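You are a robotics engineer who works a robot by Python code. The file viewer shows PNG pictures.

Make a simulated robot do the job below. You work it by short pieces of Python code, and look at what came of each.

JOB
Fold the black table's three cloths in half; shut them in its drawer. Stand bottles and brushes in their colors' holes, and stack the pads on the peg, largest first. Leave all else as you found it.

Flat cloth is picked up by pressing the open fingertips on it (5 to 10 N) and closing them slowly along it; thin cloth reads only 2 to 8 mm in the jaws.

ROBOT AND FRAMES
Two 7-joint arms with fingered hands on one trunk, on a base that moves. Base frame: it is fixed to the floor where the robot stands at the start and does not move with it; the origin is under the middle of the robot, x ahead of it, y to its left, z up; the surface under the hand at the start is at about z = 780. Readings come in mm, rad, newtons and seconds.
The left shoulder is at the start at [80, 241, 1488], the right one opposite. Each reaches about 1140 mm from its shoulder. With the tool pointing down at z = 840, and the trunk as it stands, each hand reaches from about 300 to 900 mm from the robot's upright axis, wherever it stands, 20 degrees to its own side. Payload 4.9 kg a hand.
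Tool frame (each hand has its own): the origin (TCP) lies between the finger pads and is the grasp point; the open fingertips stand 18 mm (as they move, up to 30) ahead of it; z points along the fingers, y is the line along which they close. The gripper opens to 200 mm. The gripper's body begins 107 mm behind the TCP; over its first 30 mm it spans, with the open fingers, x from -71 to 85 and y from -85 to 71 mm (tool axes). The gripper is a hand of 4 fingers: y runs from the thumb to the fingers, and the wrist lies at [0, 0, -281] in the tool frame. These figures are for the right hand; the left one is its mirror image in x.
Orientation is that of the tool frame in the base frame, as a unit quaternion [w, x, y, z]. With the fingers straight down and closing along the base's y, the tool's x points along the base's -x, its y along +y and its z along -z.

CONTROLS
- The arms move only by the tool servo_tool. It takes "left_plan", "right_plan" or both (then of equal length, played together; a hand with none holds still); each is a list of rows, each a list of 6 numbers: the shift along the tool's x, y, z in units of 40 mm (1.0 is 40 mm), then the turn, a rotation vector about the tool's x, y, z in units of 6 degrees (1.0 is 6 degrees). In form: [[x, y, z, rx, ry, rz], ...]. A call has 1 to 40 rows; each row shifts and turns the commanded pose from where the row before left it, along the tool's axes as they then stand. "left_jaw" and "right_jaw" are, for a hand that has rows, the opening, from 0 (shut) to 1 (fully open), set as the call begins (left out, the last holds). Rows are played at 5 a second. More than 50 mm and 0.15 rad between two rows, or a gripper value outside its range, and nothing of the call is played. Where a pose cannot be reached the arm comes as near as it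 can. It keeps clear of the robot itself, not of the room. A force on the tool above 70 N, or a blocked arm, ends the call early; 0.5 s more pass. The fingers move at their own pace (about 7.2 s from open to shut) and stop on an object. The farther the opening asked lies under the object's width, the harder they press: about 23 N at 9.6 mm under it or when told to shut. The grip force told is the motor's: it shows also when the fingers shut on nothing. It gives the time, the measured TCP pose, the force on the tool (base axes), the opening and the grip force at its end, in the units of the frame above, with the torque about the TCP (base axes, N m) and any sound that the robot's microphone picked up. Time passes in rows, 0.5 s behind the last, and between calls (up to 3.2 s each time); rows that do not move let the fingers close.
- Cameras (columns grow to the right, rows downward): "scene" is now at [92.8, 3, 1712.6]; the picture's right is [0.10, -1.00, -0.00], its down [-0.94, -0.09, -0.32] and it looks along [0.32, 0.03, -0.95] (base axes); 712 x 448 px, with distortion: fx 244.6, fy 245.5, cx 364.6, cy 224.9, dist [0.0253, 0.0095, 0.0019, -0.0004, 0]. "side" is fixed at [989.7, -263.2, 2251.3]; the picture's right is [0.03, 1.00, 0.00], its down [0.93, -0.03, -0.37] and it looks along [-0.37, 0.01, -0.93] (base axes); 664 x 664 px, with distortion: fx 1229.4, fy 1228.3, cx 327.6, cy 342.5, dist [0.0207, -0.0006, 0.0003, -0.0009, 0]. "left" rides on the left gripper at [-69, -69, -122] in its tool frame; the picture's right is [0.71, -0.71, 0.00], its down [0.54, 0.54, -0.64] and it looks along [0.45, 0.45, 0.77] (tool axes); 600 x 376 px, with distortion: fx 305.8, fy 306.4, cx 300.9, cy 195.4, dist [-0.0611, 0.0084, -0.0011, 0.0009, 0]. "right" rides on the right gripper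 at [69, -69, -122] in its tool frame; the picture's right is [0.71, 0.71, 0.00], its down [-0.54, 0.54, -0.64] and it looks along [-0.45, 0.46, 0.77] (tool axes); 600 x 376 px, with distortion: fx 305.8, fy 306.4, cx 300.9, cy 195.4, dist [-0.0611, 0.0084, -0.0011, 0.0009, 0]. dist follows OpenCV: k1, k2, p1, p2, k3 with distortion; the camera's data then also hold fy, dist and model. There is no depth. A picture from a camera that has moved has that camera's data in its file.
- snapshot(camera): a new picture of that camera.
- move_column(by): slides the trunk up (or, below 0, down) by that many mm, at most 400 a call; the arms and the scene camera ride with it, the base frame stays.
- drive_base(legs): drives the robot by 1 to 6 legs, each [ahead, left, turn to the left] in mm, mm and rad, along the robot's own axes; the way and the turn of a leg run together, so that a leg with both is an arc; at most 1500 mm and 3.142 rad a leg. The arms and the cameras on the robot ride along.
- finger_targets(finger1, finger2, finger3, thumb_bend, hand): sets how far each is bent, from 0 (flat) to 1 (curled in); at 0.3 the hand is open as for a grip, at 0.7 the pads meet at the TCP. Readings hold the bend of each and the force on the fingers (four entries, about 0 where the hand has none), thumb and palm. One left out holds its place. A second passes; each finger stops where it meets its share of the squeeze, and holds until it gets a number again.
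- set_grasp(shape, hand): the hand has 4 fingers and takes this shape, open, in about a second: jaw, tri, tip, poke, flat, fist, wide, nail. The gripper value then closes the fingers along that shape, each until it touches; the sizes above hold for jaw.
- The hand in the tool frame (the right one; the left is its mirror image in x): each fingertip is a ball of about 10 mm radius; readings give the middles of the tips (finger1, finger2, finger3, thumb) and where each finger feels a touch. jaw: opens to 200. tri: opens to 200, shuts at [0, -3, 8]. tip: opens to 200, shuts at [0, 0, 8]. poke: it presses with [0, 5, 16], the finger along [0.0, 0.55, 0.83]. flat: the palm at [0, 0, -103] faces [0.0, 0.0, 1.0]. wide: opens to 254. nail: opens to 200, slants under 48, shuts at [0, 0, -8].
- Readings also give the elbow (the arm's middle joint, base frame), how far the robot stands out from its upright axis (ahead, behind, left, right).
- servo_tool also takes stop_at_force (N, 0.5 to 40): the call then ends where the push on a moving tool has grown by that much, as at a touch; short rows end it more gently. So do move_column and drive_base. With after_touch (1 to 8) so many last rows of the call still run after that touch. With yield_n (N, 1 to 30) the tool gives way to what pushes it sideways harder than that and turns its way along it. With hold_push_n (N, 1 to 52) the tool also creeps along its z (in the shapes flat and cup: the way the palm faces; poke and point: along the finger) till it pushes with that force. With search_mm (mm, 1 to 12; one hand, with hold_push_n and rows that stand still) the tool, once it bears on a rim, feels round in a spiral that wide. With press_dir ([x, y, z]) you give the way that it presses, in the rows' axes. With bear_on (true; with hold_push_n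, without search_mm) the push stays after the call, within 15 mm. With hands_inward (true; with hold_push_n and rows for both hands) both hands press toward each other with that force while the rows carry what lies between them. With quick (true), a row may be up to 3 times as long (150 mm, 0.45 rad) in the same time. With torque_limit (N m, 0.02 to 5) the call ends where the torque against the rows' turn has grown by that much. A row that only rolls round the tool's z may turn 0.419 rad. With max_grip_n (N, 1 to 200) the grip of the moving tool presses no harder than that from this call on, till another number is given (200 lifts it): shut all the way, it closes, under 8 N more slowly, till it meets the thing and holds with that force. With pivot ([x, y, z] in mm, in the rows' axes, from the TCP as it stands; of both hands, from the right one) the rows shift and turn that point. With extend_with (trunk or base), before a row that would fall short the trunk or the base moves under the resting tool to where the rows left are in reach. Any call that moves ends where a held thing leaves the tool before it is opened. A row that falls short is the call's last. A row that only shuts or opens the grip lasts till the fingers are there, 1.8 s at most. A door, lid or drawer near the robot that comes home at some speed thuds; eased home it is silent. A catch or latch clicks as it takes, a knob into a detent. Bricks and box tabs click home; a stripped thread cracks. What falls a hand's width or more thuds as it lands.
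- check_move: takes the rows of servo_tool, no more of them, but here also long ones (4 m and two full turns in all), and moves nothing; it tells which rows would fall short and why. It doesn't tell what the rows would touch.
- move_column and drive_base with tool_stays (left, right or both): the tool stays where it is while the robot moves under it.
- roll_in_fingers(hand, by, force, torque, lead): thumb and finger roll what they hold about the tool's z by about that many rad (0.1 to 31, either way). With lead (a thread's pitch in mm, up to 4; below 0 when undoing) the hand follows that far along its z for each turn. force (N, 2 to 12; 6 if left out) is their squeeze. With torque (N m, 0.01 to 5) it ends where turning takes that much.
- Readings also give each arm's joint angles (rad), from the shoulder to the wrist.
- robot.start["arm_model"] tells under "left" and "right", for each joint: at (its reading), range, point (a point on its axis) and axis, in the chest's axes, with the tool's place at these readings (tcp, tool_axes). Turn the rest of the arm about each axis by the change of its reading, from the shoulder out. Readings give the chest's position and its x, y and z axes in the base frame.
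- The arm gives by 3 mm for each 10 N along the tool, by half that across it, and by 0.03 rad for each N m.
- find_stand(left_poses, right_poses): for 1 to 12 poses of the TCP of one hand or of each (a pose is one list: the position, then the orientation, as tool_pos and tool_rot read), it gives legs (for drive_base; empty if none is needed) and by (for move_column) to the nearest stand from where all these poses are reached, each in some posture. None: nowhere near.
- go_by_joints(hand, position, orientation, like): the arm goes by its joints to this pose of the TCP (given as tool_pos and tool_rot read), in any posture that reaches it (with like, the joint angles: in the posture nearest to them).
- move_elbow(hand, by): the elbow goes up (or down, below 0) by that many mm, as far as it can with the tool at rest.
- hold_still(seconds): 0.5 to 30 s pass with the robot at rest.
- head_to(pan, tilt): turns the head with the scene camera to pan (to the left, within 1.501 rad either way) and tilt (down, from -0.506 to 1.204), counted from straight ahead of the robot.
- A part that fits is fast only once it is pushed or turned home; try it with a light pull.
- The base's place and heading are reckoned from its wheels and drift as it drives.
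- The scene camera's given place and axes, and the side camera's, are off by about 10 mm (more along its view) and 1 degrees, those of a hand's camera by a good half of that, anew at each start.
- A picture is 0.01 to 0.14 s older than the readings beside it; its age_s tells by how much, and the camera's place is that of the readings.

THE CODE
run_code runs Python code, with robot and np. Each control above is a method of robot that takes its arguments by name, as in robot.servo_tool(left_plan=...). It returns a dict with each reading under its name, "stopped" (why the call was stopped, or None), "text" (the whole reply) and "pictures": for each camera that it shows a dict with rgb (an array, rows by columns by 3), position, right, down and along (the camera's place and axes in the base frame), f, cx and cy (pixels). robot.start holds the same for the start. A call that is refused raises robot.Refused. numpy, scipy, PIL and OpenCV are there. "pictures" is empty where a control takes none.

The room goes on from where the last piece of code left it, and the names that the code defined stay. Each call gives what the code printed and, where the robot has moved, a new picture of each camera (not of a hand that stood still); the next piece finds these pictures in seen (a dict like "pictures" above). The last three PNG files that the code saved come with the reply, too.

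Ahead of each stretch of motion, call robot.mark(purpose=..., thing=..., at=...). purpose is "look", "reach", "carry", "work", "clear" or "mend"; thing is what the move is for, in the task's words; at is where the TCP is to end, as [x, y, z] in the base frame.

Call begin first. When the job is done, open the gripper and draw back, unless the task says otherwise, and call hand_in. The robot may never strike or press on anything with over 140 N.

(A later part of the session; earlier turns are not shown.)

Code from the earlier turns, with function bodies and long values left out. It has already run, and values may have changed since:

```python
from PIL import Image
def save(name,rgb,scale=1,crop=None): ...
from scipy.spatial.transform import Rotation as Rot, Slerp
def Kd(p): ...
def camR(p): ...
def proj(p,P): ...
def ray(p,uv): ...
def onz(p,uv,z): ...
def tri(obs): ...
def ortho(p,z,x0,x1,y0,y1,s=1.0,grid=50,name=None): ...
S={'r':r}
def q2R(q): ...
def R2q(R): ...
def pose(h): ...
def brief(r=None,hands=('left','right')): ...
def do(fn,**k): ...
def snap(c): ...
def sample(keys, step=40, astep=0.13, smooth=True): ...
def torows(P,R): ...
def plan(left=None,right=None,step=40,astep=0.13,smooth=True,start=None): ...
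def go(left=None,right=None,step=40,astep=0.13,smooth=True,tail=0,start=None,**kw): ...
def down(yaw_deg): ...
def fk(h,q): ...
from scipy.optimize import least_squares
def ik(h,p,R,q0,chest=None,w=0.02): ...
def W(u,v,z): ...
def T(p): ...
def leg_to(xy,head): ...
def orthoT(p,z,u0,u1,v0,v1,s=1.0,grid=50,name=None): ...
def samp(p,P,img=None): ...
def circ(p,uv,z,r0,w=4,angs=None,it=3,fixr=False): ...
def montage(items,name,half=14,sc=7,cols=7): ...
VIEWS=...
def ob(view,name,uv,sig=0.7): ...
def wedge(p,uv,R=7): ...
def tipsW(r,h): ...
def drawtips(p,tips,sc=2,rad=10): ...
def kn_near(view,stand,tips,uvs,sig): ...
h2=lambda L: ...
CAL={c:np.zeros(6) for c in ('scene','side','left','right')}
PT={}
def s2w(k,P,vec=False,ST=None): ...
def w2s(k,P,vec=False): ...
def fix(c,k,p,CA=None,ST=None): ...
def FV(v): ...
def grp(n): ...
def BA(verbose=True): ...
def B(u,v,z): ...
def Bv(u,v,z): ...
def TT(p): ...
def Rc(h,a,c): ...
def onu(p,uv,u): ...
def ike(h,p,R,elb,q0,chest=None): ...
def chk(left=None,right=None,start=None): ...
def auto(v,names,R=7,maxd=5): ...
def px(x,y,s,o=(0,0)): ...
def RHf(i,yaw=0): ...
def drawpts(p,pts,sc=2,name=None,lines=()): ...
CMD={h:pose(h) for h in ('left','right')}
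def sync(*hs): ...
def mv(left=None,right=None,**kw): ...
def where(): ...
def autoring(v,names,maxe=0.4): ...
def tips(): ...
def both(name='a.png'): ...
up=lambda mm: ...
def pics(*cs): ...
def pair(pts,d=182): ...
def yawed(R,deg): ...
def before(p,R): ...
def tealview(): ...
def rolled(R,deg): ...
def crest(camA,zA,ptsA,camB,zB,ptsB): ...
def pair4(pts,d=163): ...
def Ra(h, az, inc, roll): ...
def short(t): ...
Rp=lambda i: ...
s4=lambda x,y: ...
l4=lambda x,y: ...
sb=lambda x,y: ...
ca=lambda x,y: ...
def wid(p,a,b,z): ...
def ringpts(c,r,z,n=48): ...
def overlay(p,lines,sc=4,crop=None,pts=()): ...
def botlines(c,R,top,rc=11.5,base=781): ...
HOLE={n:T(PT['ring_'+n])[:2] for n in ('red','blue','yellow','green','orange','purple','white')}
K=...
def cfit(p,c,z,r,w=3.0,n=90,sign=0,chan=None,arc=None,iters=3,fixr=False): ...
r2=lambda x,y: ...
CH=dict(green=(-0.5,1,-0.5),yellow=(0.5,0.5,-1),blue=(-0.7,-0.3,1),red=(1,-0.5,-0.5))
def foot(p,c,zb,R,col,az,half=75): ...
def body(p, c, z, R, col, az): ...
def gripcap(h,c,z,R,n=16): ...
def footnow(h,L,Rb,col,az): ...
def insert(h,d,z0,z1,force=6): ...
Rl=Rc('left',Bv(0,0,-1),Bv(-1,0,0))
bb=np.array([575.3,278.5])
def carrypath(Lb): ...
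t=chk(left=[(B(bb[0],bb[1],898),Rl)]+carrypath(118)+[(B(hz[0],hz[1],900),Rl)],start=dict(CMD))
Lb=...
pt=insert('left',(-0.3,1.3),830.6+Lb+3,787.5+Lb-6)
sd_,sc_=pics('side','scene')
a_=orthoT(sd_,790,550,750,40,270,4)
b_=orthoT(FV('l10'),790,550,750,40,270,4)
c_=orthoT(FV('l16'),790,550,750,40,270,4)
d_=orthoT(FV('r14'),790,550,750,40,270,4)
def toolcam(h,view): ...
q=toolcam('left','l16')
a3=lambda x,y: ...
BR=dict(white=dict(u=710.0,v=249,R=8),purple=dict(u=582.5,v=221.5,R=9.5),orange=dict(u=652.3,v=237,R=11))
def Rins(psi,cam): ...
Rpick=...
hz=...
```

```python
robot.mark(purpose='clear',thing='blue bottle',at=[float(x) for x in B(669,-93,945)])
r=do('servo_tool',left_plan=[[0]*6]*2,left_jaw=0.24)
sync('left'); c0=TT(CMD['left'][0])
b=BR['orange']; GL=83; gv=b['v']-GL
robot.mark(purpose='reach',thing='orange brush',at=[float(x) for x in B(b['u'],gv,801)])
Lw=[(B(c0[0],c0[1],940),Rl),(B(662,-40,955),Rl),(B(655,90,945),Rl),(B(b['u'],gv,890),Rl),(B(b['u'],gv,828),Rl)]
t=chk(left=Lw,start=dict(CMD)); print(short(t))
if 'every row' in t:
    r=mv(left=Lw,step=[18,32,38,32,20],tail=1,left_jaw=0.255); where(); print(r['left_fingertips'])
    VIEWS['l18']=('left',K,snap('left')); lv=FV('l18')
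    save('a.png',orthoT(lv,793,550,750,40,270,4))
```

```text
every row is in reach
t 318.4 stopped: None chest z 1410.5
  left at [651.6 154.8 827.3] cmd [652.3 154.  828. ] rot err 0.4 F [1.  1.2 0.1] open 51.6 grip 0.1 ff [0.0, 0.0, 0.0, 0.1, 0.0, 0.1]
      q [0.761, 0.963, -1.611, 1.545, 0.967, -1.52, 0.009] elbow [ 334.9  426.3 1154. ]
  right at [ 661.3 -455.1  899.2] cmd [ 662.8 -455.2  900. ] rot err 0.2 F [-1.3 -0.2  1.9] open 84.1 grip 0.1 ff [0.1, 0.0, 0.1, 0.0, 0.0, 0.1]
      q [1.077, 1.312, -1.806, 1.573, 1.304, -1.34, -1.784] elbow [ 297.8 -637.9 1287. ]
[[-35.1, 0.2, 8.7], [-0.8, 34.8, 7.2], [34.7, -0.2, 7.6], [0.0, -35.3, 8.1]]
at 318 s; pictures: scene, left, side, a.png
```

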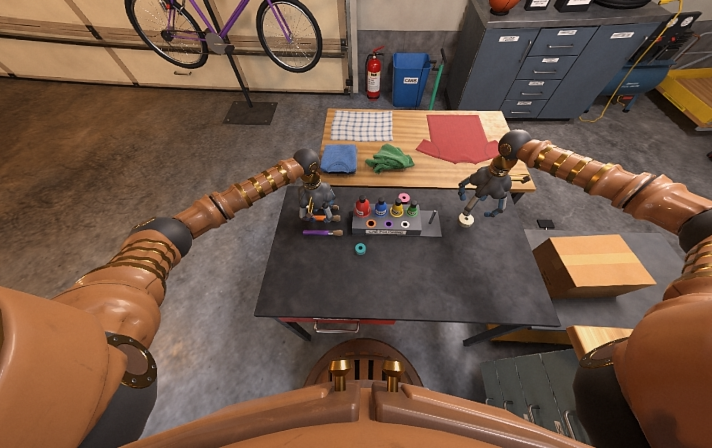

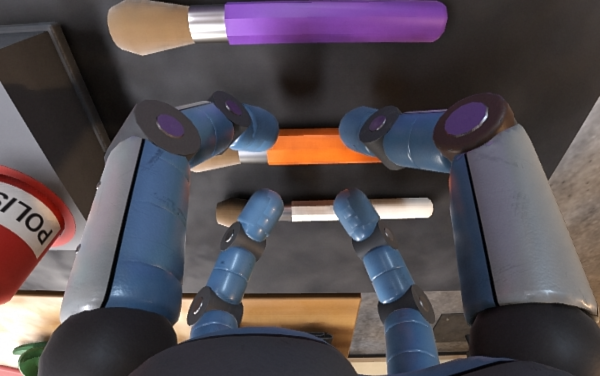

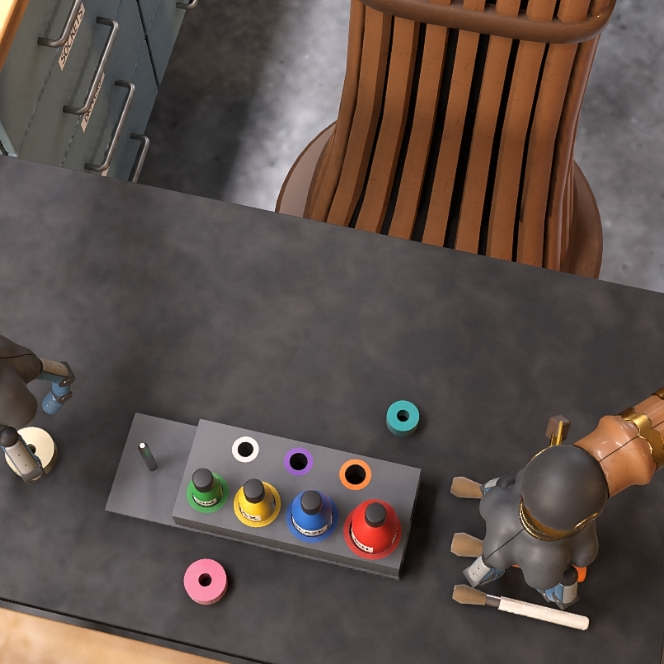

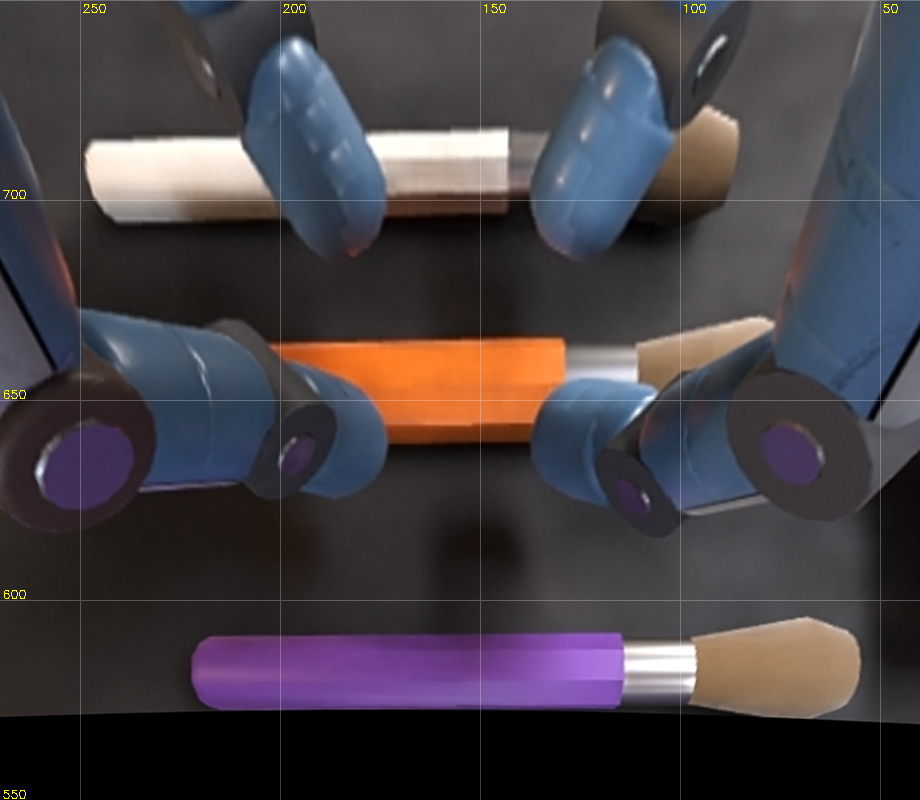

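```python
sync('left')
r=mv(left=[(B(652.3,155,801),Rl)],step=10)
where()
r=do('servo_tool',left_plan=[[0]*6]*2,left_jaw=0.0,max_grip_n=12)
where(); print(r['left_fingertips'])
VIEWS['l19']=('left',K,snap('left')); save('a.png',snap('left')['rgb'],3,(80,60,520,300))
```

```text
t 319.6 stopped: None chest z 1409.6
  left at [653.  154.5 800.9] cmd [652.3 155.  801. ] rot err 0.4 F [ 1.8  0.3 -0.5] open 51.6 grip 0.1 ff [0.0, 0.0, 0.0, 0.0, 0.1, 0.0]
      q [0.749, 0.949, -1.637, 1.501, 0.944, -1.475, 0.002] elbow [ 334.6  420.  1147. ]
  right at [ 661.3 -455.1  899.3] cmd [ 662.8 -455.2  900. ] rot err 0.2 F [-1.3 -0.1  1.9] open 84.1 grip 0.0 ff [0.0, 0.2, 0.0, 0.1, 0.0, 0.0]
      q [1.077, 1.314, -1.805, 1.574, 1.304, -1.34, -1.784] elbow [ 297.8 -637.9 1287. ]
t 321.5 stopped: None chest z 1409.6
  left at [652.9 154.9 800.7] cmd [652.3 155.  801. ] rot err 0.4 F [ 2.1  0.9 -0.3] open 32.8 grip 11.6 ff [8.4, 8.3, 9.0, 0.0, 9.7, 0.1]
      q [0.749, 0.949, -1.637, 1.503, 0.944, -1.475, 0.002] elbow [ 334.6  420.  1147. ]
  right at [ 661.3 -455.1  899.2] cmd [ 662.8 -455.2  900. ] rot err 0.2 F [-1.4 -0.1  1.9] open 84.1 grip 0.1 ff [0.0, 0.0, 0.0, 0.0, 0.1, 0.1]
      q [1.077, 1.314, -1.805, 1.574, 1.304, -1.34, -1.784] elbow [ 297.8 -637.9 1287. ]
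  ! left_touch: [[-17.6, 3.3, 7.1], [-0.9, 15.5, 5.8], [17.4, -1.8, 6.1], [4.7, -18.4, 6.6]]
[[-22.9, -1.5, 6.6], [2.8, 20.4, 4.2], [21.1, 4.2, 6.0], [-1.0, -24.2, 6.6]]
at 322 s; pictures: scene, left, side, a.png
```

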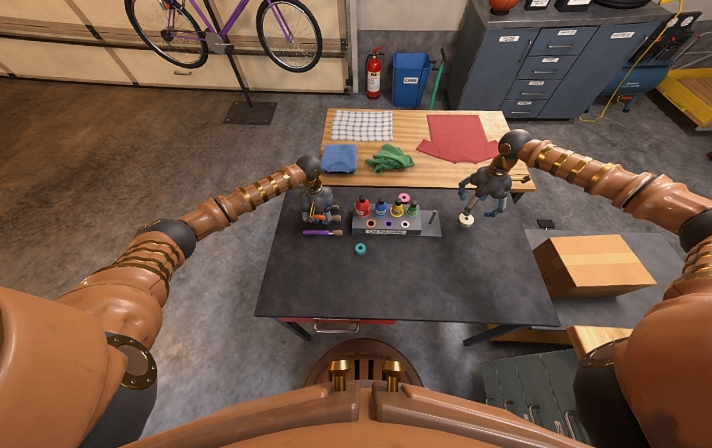

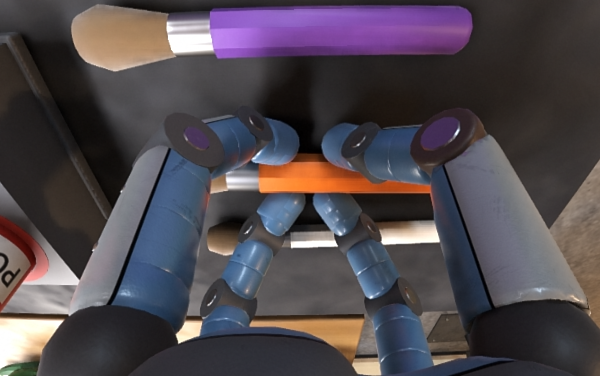

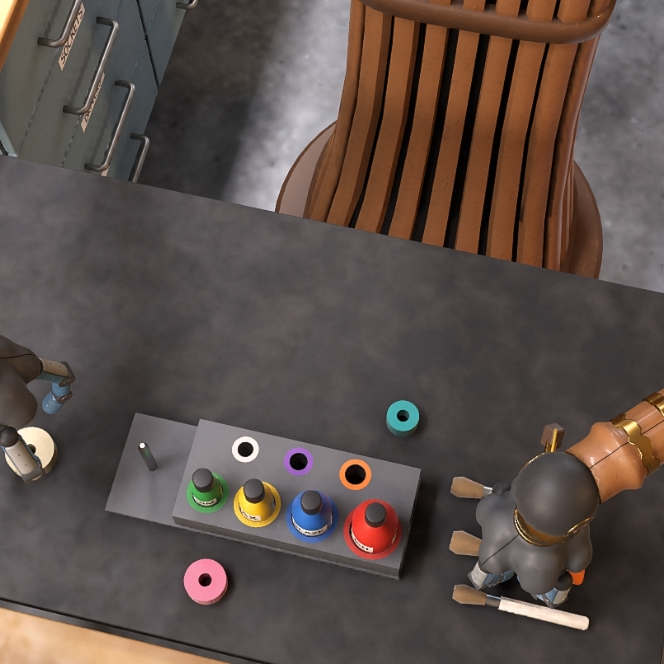

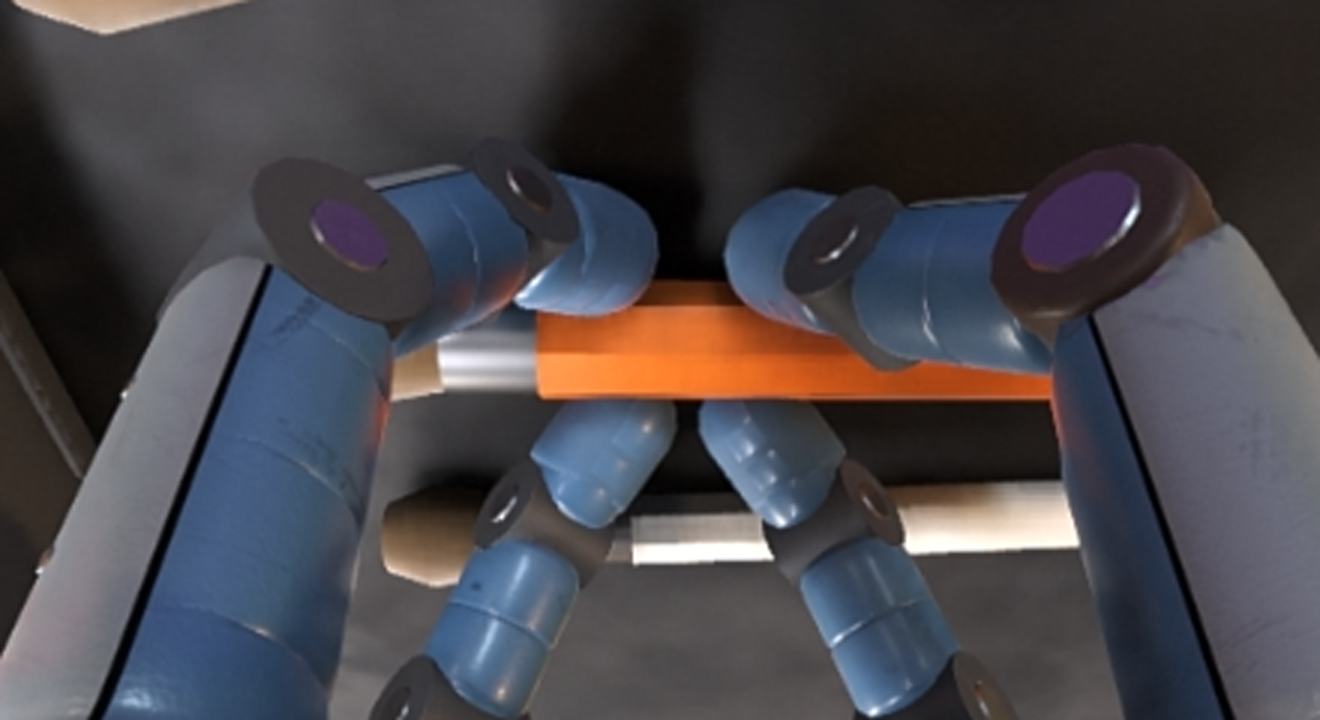

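```python
def handpts(h,rt):
    # spheres (tool frame) of the hand with its tips at radius rt
    fr=[(rt,8,10),(rt+20.5,-6.7,12.5),(70.4+(rt-34)*0.55,-45.5,15.5),(52,-108,15)]
    P=[]
    for e in ([1,0],[0,1],[-1,0],[0,-1]):
        for (r0,z0,s0),(r1,z1,s1) in zip(fr[:-1],fr[1:]):
            for t in np.linspace(0,1,6):
                r=r0+(r1-r0)*t; s=(s0 if t==0 else s1 if t==1 else 11.5)
                P.append([e[0]*r,e[1]*r,z0+(z1-z0)*t,s])
    for a in np.radians(np.arange(0,360,20)):
        for z in (-125,-145): P.append([52*np.cos(a),52*np.sin(a),z,20])
    m=-1 if h=='left' else 1
    P+=[[m*69,-69,-128,20],[m*50,-50,-160,14],[0,0,-190,45],[0,0,-230,45],[0,0,-281,62]]
    return np.array(P,float)
OBS={'green':(*HOLE['green'],[(17.5,868),(12,894)]),'yellow':(*HOLE['yellow'],[(20.5,875),(12,901)]),'blue':(*HOLE['blue'],[(23.5,882),(12,908)]),'red':(*HOLE['red'],[(26.5,890),(12,918)]),
     'peg':(643.9,-303.9,[(5.3,875)]),'pad_teal':(512.6,-16.8,[(20,802)]),'pad_pink':(766.7,-201.3,[(25,802)]),'pad_white':(662.8,-455.2,[(30,802)])}
RACK=(np.array([T(PT['rk_nr'])[0],T(PT['rk_nr'])[1],780]),np.array([T(PT['rk_fr'])[0],17.,830.6])); print(RACK)
def clear(h,p,R,rt,extra=None,skip=()):
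    P=handpts(h,rt)
    if extra is not None: P=np.r_[P,extra]
    X=np.array([TT(x) for x in p+R.apply(P[:,:3])]); s=P[:,3]; out={}
    out['table']=(X[:,2]-780-s).min()
    d=np.maximum(np.maximum(RACK[0]-X,X-RACK[1]),0); out['rack']=(np.linalg.norm(d,axis=1)-s).min()
    for n,(u,v,cy) in OBS.items():
        if n in skip: continue
        rr=np.hypot(X[:,0]-u,X[:,1]-v)
        out[n]=min((np.hypot(np.maximum(rr-r,0),np.maximum(X[:,2]-zt,0))-s).min() for r,zt in cy)
    return out
def pathclear(h,wps,rt,extra=None,skip=(),start=None,show=25):
    Pq,Q=sample({h:[start or CMD[h]]+wps},12,0.06,True)[h]; best={}
    for i in range(len(Pq)):
        for k,v in clear(h,Pq[i],Q[i],rt,extra,skip).items():
            if k not in best or v<best[k][0]: best[k]=(round(float(v),1),TT(Pq[i]).round(0).tolist())
    return {k:v for k,v in best.items() if v[0]<show}
bt=np.array([-1,1,0])/2**.5     # toward the bristles, left tool frame
def brushpts(GL,R): return np.array([[*(bt*(s-GL)+[0,0,8]),R+(3.5 if s>130 else 0)] for s in np.linspace(R,162-R,12)])
def Rins(psi,pitch=1.35):
    a=np.array([np.cos(np.radians(psi)),np.sin(np.radians(psi)),-np.tan(np.radians(pitch))]); return Rc('left',Bv(*a),Bv(*np.cross(a,[0,0,1])))
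Ri=Rins(0); print(T(Rl.apply(bt)),T(Ri.apply(bt)))
sl=Slerp([0,1],Rot.concatenate([Rl,Ri])); hz=HOLE['orange']; GL=82
Lw=[(B(650,155,845),Rl),(B(610,105,915),sl(0.4)),(B(565,10,945),sl(0.85)),(B(572,-50,938),Ri),(B(hz[0]-8.5,hz[1],932),Ri),(B(hz[0]-8.5,hz[1],921),Ri)]
print(pathclear('left',Lw,24,brushpts(GL,11)))
print(pathclear('left',[(B(hz[0]-8.5,hz[1],888),Ri)],35,start=Lw[-1]))
print(short(chk(left=Lw+[(B(hz[0]-8.5,hz[1],885),Ri)],start=dict(CMD))))
```

```text
(array([ 583.5, -256.3,  780. ]), array([707.5,  17. , 830.6]))
[ 0. -1.  0.] [0. 0. 1.]
{'table': (-1.5, [652.0, 155.0, 801.0]), 'rack': (8.2, [600.0, -56.0, 921.0])}
{'rack': (4.4, [600.0, -56.0, 888.0])}
every row is in reach
at 322 s; pictures: scene, side
```

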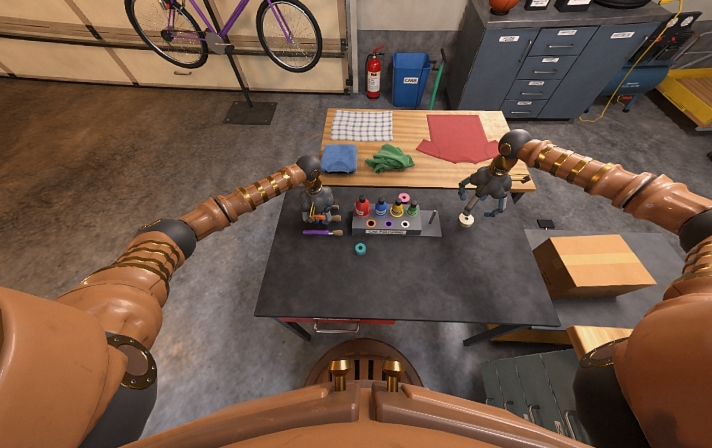

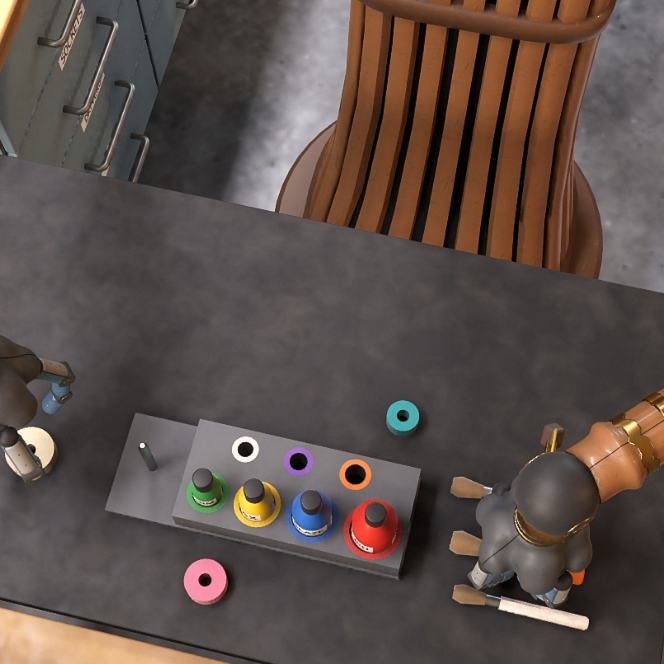

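```python
robot.mark(purpose='carry',thing='orange brush',at=[float(x) for x in B(hz[0]-8.5,hz[1],888)])
Lw[-1]=(B(hz[0]-8.5,hz[1],923),Ri)
r=mv(left=Lw,step=[18,32,34,25,16,8],astep=0.125,tail=1); where(); print(r['left_fingertips'])
sd_,l_,r_,sc_=pics('side','left','right','scene')
save('a.png',l_['rgb'],2)
save('b.png',sd_['rgb'],6,(280,380,430,520))
save('c.png',sc_['rgb'],8,(330,180,430,260))
```

```text
t 328.2 stopped: None chest z 1409.7
  left at [600.3 -56.5 921.6] cmd [599.9 -56.1 923. ] rot err 0.3 F [-5.3  2.2  1.1] open 33.1 grip 12.4 ff [12.9, 12.8, 14.1, 0.0, 13.8, 0.0]
      q [1.211, 0.339, -2.292, 1.773, -1.312, -1.087, 2.372] elbow [115.4 304.5 979. ]
  right at [ 661.2 -455.2  899.3] cmd [ 662.8 -455.2  900. ] rot err 0.2 F [1.6 0.5 1.2] open 84.1 grip 0.0 ff [0.1, 0.1, 0.0, 0.0, 0.1, 0.0]
      q [1.072, 1.312, -1.805, 1.569, 1.304, -1.34, -1.784] elbow [ 299.7 -637.4 1287. ]
  ! left_touch: [[-18.5, 4.1, 6.8], [-2.5, 15.8, 6.3], [17.5, -1.9, 6.1], [5.3, -17.5, 6.3]]
[[-23.3, -0.8, 7.4], [3.0, 20.6, 6.3], [22.2, 3.5, 5.7], [0.2, -23.3, 6.3]]
at 328 s; pictures: scene, left, side, a.png, b.png, c.png
```

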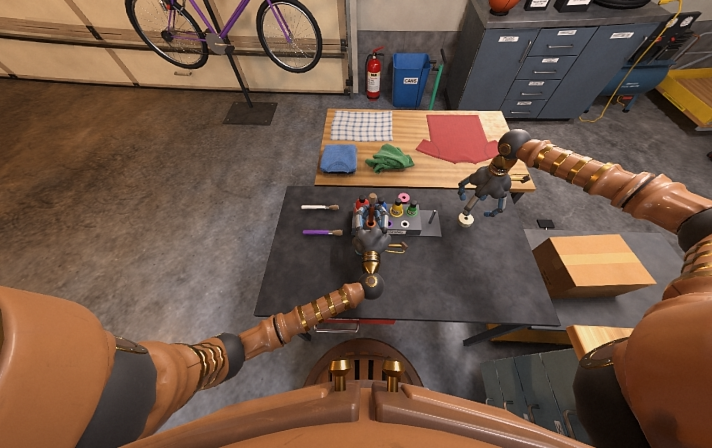

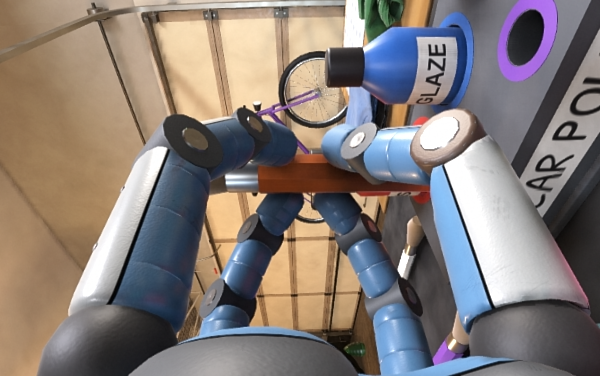

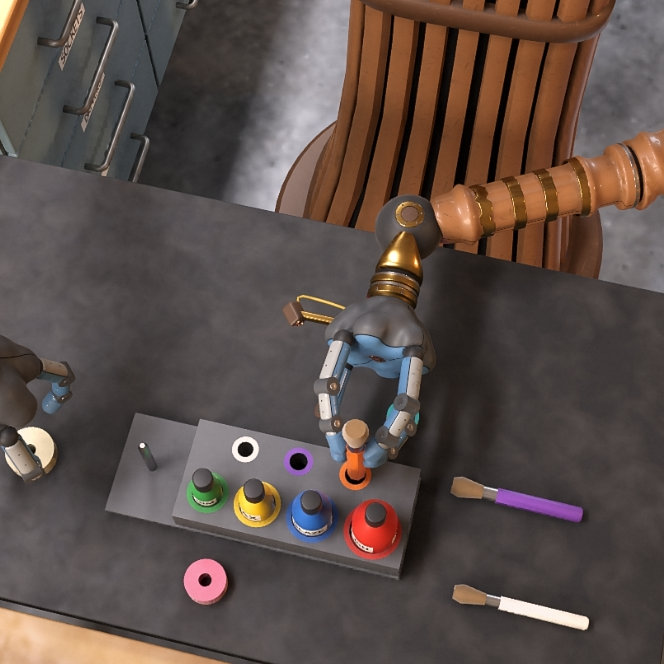

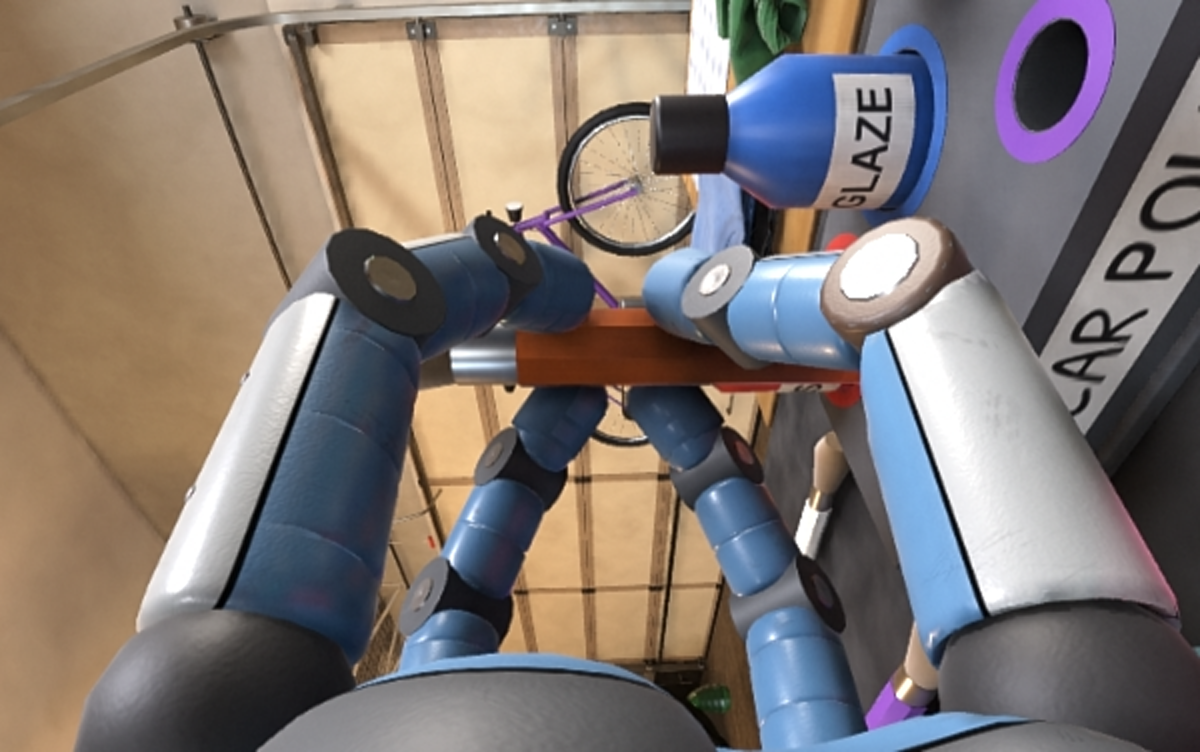

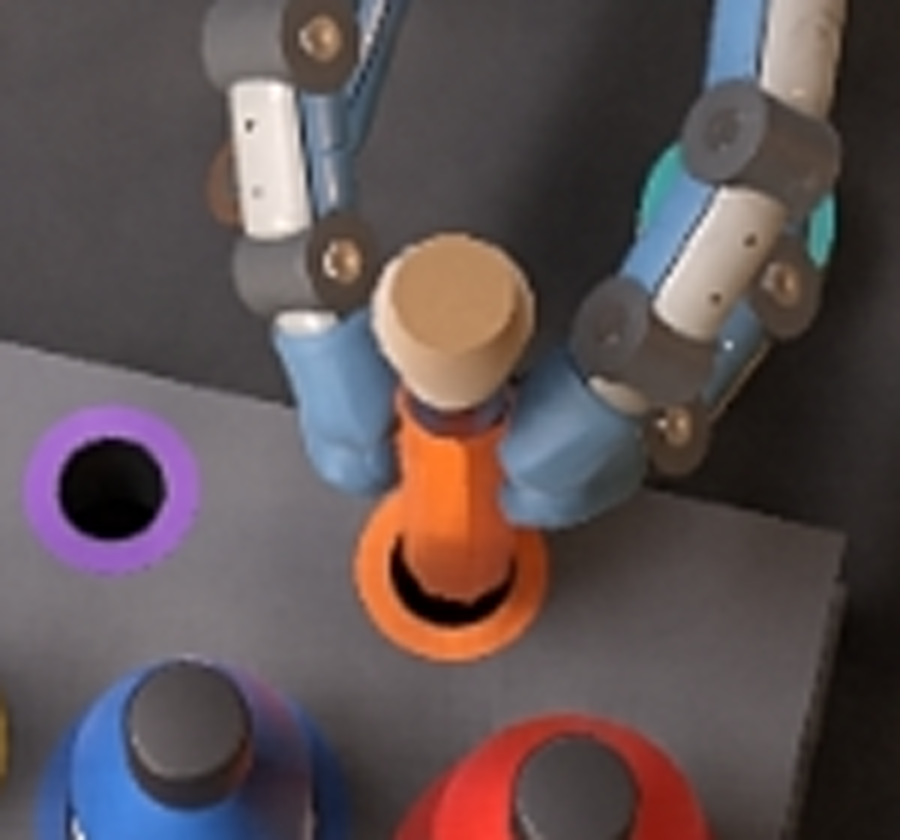

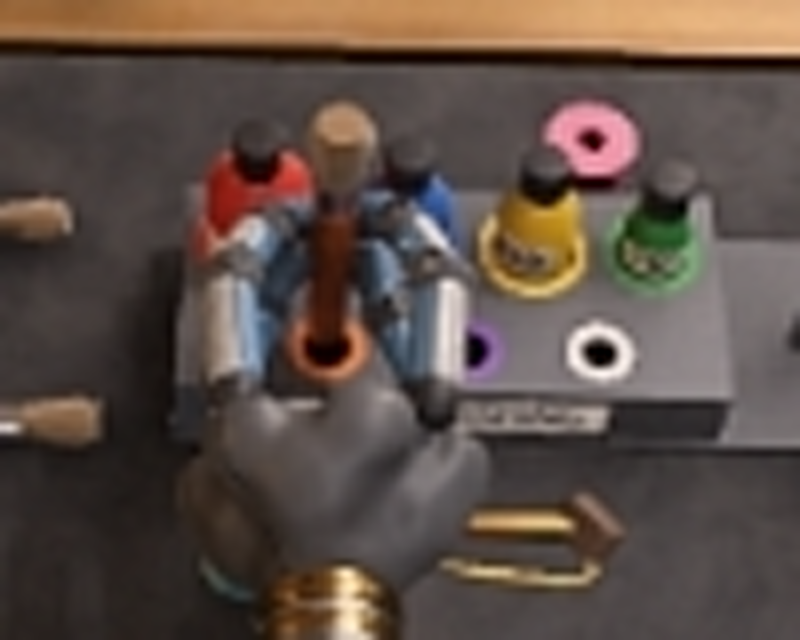

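```python
CH.update(orange=(0.8,0.1,-0.5),purple=(0.4,-0.3,0.6),white=(0.33,0.33,0.33))
pt=TT(pose('left')[0]); zb=pt[2]-GL
s6=lambda x,y:px(x,y,6,(280,380))
top=T(onz(sd_,s6(455,291),zb+162.5)[0]); print('top',top)
X,e=tri([(sd_,s6(455,291)),(sc_,px(343,126,8,(330,180)))]); print('top tri',T(X),e)
f=cfit(sd_,hz,zb+2,10.8,w=2.5,n=40,sign=-1,chan=CH['orange'],arc=(-70,70),fixr=True); print('butt',f)
print('butt sc',cfit(sc_,hz,zb+2,10.8,w=2.5,n=40,sign=-1,chan=CH['orange'],arc=(120,240),fixr=True))
print('ring',cfit(sd_,hz,830.6,18.8,2,sign=-1,chan=CH['orange'],arc=(-110,110)), cfit(sd_,hz,830.6,12.4,1.5,sign=1,chan=CH['orange'],arc=(-70,70),fixr=True))
Image.fromarray(overlay(sd_,[ringpts(f[0],10.8,zb+2),ringpts(top,10,zb+162.5),ringpts(hz,12.4,830.6)],12,(325,410,385,500))).save('a.png')
```

```text
top [ 606.8  -57.8 1002.1]
top tri [ 607.2  -58.  1003.3] [0.3, 0.3]
butt (array([607.2, -55.1]), 10.8, 0.17, np.float64(1.0))
Traceback (most recent call last):
  File "code114", line 7, in <module>
    print('butt sc',cfit(sc_,hz,zb+2,10.8,w=2.5,n=40,sign=-1,chan=CH['orange'],arc=(120,240),fixr=True))
                    ~~~~^^^^^^^^^^^^^^^^^^^^^^^^^^^^^^^^^^^^^^^^^^^^^^^^^^^^^^^^^^^^^^^^^^^^^^^^^^^^^^^
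  File "code97", line 19, in cfit
    pts=np.array(pts); gs=np.array(gs); k=gs>0.35*np.percentile(gs,80); pts=pts[k]
                                                  ~~~~~~~~~~~~~^^^^^^^
IndexError: index -1 is out of bounds for axis 0 with size 0
at 328 s; pictures: none, as the robot has not moved
```

```python
pt=insert('left',(1.1,-0.7),920,887.5)
print('butt z',pt[2]-GL)
if pt[2]-GL<810:
    robot.mark(purpose='clear',thing='orange brush',at=[float(x) for x in B(550,hz[1],900)])
    r=do('servo_tool',left_plan=[[0]*6]*2,left_jaw=0.255); where(); print(r['left_fingertips'])
save('a.png',snap('left')['rgb'],2)
save('b.png',snap('side')['rgb'],6,(280,380,430,520))
```

```text
ended [601.2 -57.1 886.6] F [-2.8  2.1 -0.2] stopped False [12.7, 12.8, 13.9, 0.1, 14.0, 0.1] []
butt z 804.6000000000003
t 331.6 stopped: None chest z 1409.7
  left at [601.2 -57.1 887. ] cmd [601.  -56.8 887.5] rot err 0.3 F [-2.8  2.1  0.1] open 51.0 grip 0.0 ff [0.1, 0.0, 0.0, 0.0, 0.0, 0.1]
      q [1.185, 0.326, -2.281, 1.679, -1.36, -1.082, 2.463] elbow [116.3 297.5 978. ]
  right at [ 661.3 -455.1  899.2] cmd [ 662.8 -455.2  900. ] rot err 0.2 F [1.5 0.4 1.1] open 84.1 grip 0.1 ff [0.1, 0.1, 0.0, 0.0, 0.1, 0.1]
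      q [1.072, 1.312, -1.805, 1.569, 1.304, -1.34, -1.784] elbow [ 299.7 -637.4 1287. ]
[[-35.5, -0.2, 8.1], [1.0, 35.2, 7.8], [35.3, -0.3, 8.2], [-0.3, -35.2, 7.5]]
at 332 s; pictures: scene, left, side, a.png, b.png
```

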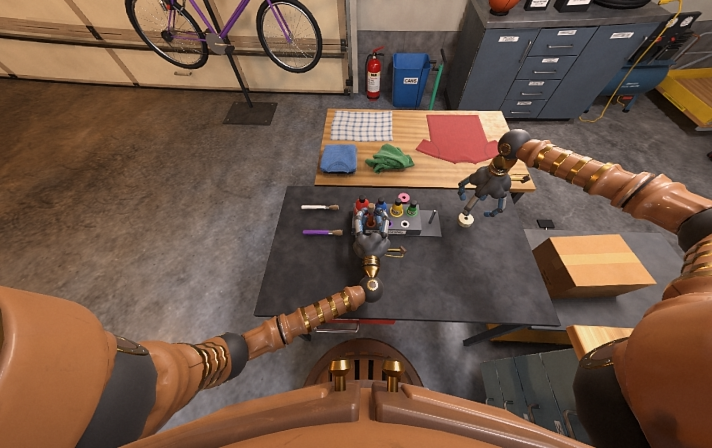

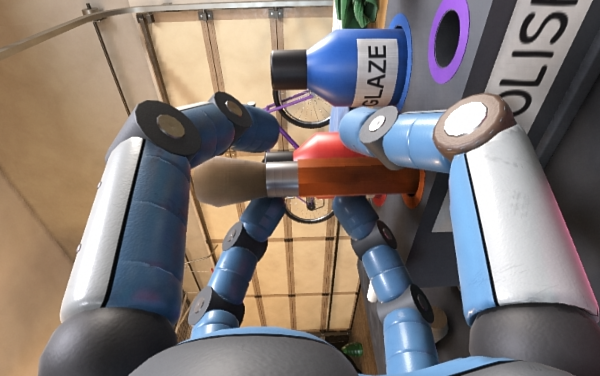

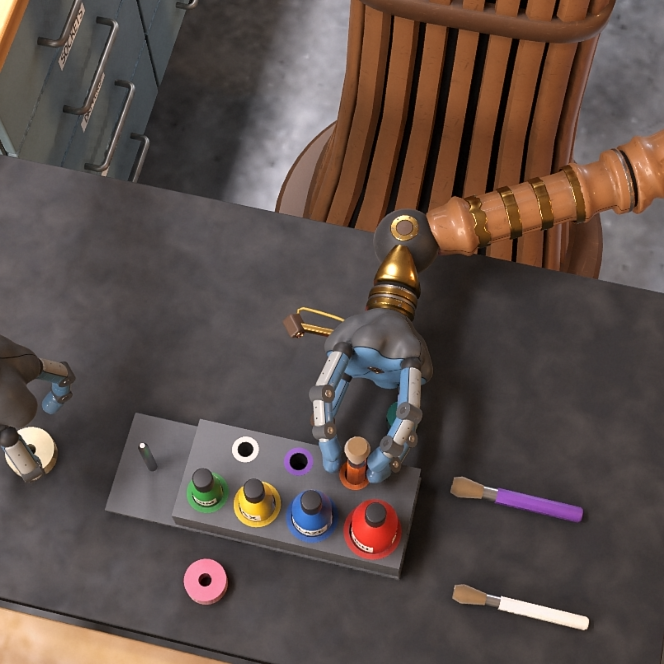

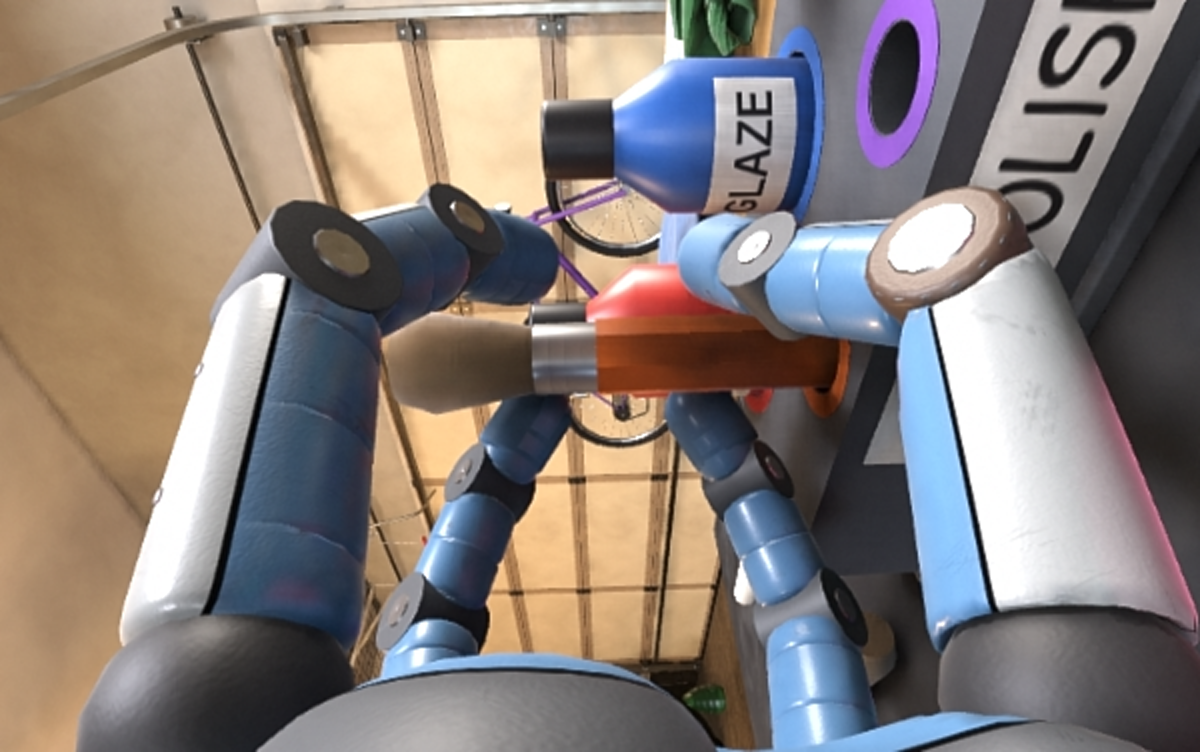

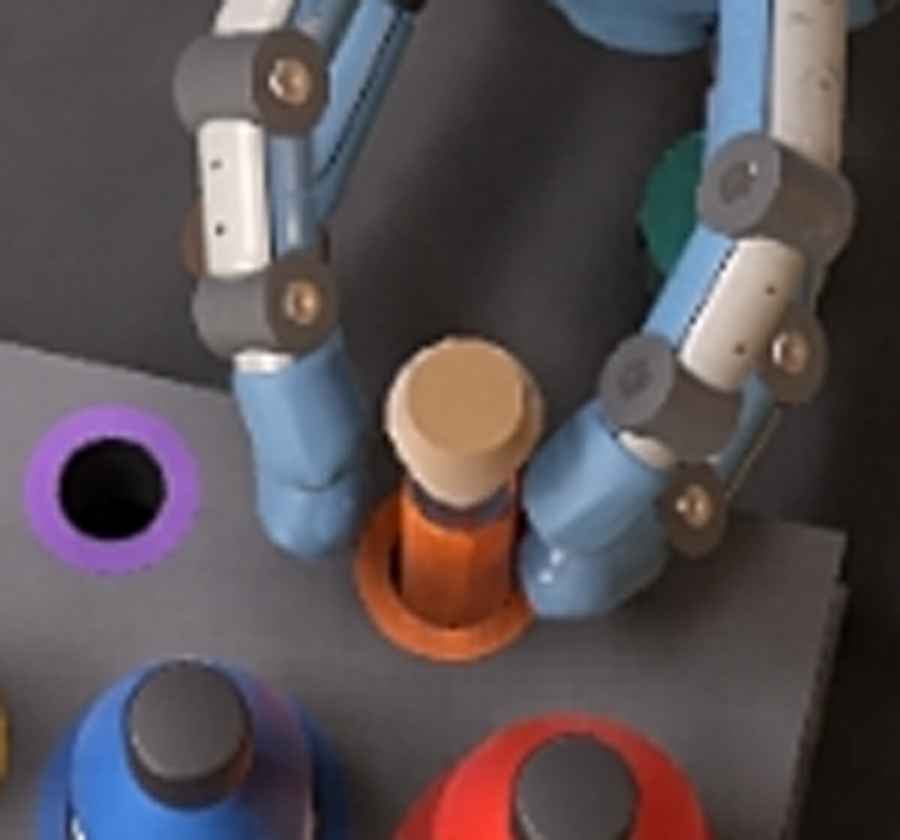

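```python
OBS['b_orange']=(*HOLE['orange'],[(14.5,950)])
b=BR['purple']; b['u']=582.3; gv=b['v']-84
c0=TT(CMD['left'][0])
Lw=[(B(565,c0[1],890),Ri),(B(545,-20,915),sl(0.85)),(B(560,85,915),sl(0.35)),(B(b['u'],gv,870),Rl),(B(b['u'],gv,826),Rl)]
print(pathclear('left',Lw,35))
t=chk(left=Lw,start=dict(CMD)); print(short(t))
if 'every row' in t:
    robot.mark(purpose='reach',thing='purple brush',at=[float(x) for x in B(b['u'],gv,799.6)])
    r=mv(left=Lw,step=[14,28,35,32,18],astep=0.13,tail=1,left_jaw=0.255); where(); print(r['left_fingertips'])
    lv,=pics('left')
    save('a.png',orthoT(lv,791.5,520,750,40,270,4))
```

```text
{'rack': (3.5, [601.0, -57.0, 888.0]), 'pad_teal': (22.6, [583.0, -57.0, 889.0]), 'b_orange': (-0.5, [601.0, -57.0, 888.0])}
every row is in reach
t 336.5 stopped: None chest z 1409.6
  left at [583.2 137.7 825.4] cmd [582.3 137.5 826. ] rot err 0.3 F [0.6 1.4 1. ] open 51.0 grip 0.1 ff [0.0, 0.0, 0.0, 0.1, 0.0, 0.0]
      q [0.597, 1.525, -2.239, 1.754, 1.363, -0.929, 0.443] elbow [ 427.5  429.1 1364. ]
  right at [ 661.3 -455.2  899. ] cmd [ 662.8 -455.2  900. ] rot err 0.2 F [-0.6 -0.5  0.5] open 84.1 grip 0.1 ff [0.0, 0.1, 0.0, 0.0, 0.0, 0.0]
      q [1.077, 1.314, -1.805, 1.574, 1.304, -1.34, -1.782] elbow [ 298.1 -638.9 1287. ]
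[[-35.5, -0.2, 8.1], [0.1, 35.5, 7.2], [35.3, -0.3, 8.2], [-0.3, -35.2, 7.5]]
at 337 s; pictures: scene, left, side, a.png
```

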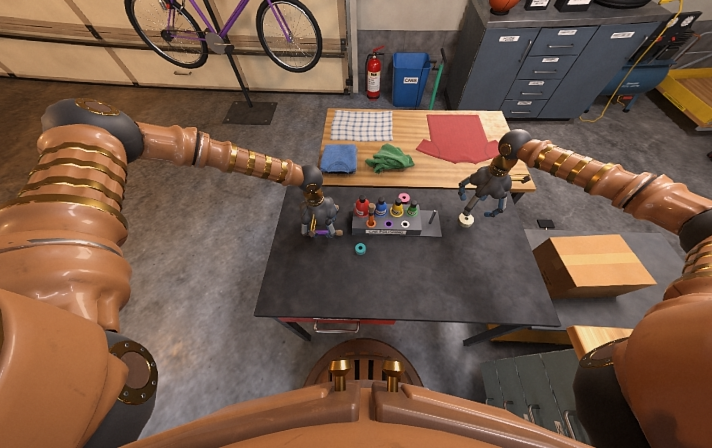

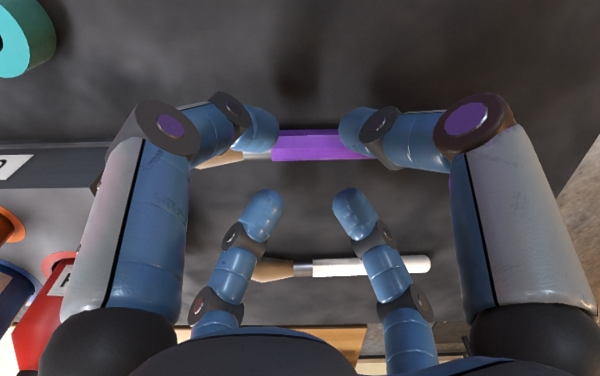

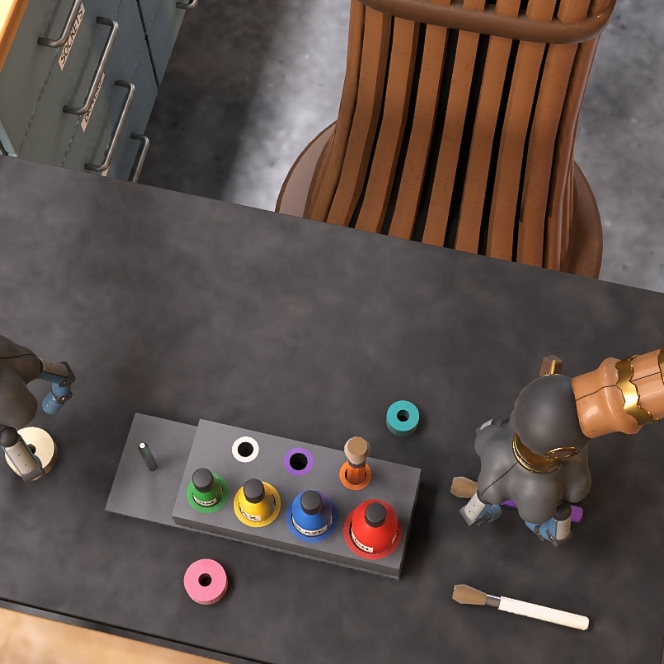

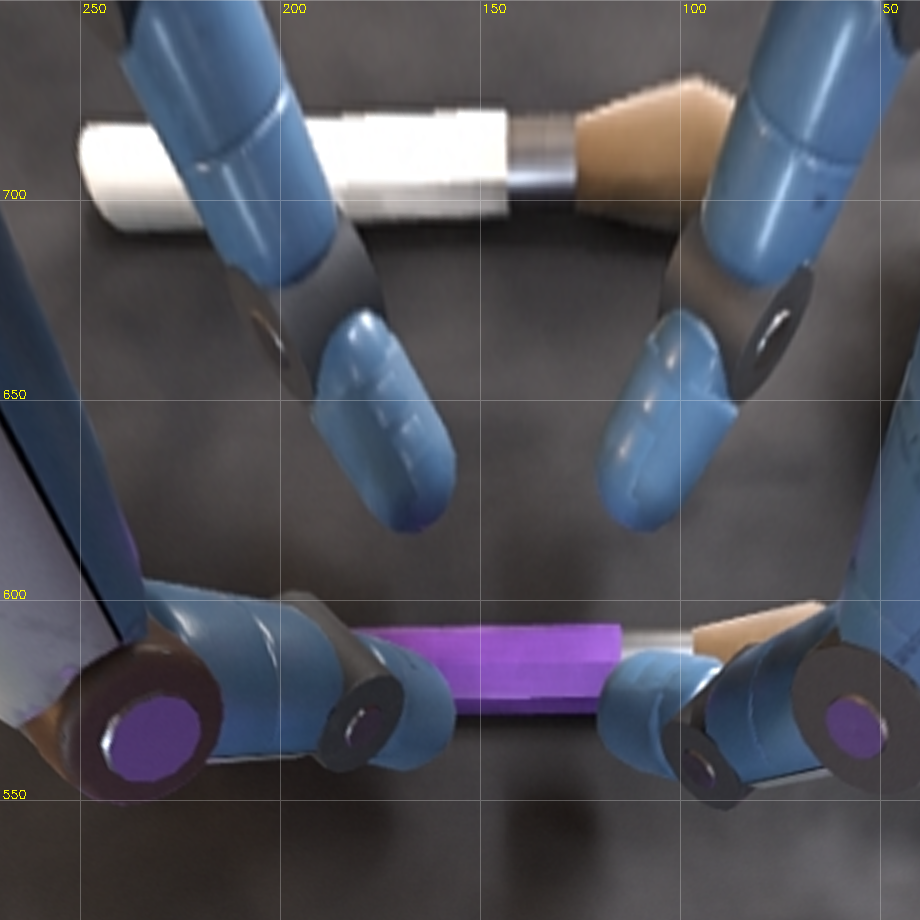

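```python
def brush_carry(n,b,zt,GL,wps,steps):
    hz=HOLE[n]
    print(pathclear('left',wps,22,brushpts(GL,b['R']),start=(B(b['u'],b['v']-GL,zt),Rl),show=20))
    print(pathclear('left',[(B(hz[0]-8,hz[1],887),Ri)],33,start=wps[-1]))
    t=chk(left=[(B(b['u'],b['v']-GL,zt),Rl)]+wps+[(B(hz[0]-8,hz[1],885),Ri)],start=dict(CMD)); print(short(t))
    if 'every row' not in t: return False
    mv(left=[(B(b['u'],b['v']-GL,zt),Rl)],step=10,left_jaw=0.23)
    r=do('servo_tool',left_plan=[[0]*6]*2,left_jaw=0.0,max_grip_n=12)
    print('grip',TT(pose('left')[0]),r['left_opening'],r['left_finger forces'],r['left_fingertips'],r['left_touch'])
    if min(np.array(r['left_finger forces'])[[0,1,2,4]])<3: return False
    robot.mark(purpose='carry',thing=n+' brush',at=[float(x) for x in B(hz[0]-8,hz[1],887)])
    r=mv(left=wps,step=steps,astep=0.125,tail=1); where(); print(r['left_fingertips'])
    return True
sync('left'); hz=HOLE['purple']; GL=84
Lw=[(B(580,137,845),Rl),(B(555,85,910),sl(0.4)),(B(535,-20,940),sl(0.85)),(B(550,-115,938),Ri),(B(hz[0]-8,hz[1],933),Ri),(B(hz[0]-8,hz[1],924.5),Ri)]
ok=brush_carry('purple',b,799.4,GL,Lw,[18,32,34,28,16,8])
sd_,l_,r_,sc_=pics('side','left','right','scene')
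save('b.png',sd_['rgb'],6,(230,370,380,510))
```

```text
{'table': (-1.6, [582.0, 138.0, 799.0]), 'rack': (9.7, [600.0, -126.0, 925.0]), 'b_orange': (15.7, [600.0, -126.0, 925.0])}
{'rack': (4.3, [600.0, -126.0, 887.0]), 'b_orange': (8.0, [600.0, -126.0, 887.0])}
every row is in reach
grip [582.4 137.5 799.6] 28.1 [7.7, 7.7, 8.5, 0.0, 8.3, 0.0] [[-20.5, -1.8, 7.4], [2.3, 20.8, 7.6], [22.1, 2.3, 7.0], [-0.9, -21.7, 6.2]] [[-16.3, 3.4, 6.4], [-2.7, 16.4, 7.1], [16.1, -2.9, 6.7], [5.6, -17.7, 7.2]]
t 345.4 stopped: None chest z 1409.7
  left at [ 599.5 -126.5  925. ] cmd [ 600.4 -126.1  924.5] rot err 0.2 F [-3.8  2.3 -1.1] open 27.8 grip 11.4 ff [12.0, 12.5, 12.7, 0.0, 13.3, 0.0]
      q [1.04, 0.173, -2.096, 1.677, -1.389, -1.049, 2.323] elbow [103.6 230.7 966. ]
  right at [ 661.3 -455.2  899.2] cmd [ 662.8 -455.2  900. ] rot err 0.2 F [-0.3  0.7  1. ] open 84.1 grip 0.0 ff [0.1, 0.0, 0.1, 0.0, 0.0, 0.0]
      q [1.072, 1.312, -1.805, 1.569, 1.304, -1.342, -1.782] elbow [ 299.7 -637.4 1287. ]
  ! left_touch: [[-16.0, 3.2, 6.4], [-4.3, 15.7, 7.1], [17.7, -3.9, 6.6], [4.6, -16.1, 7.0]]
[[-20.7, -0.7, 7.4], [1.3, 21.7, 6.9], [21.2, 1.0, 6.4], [-0.9, -21.7, 6.2]]
at 345 s; pictures: scene, left, side, b.png
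```

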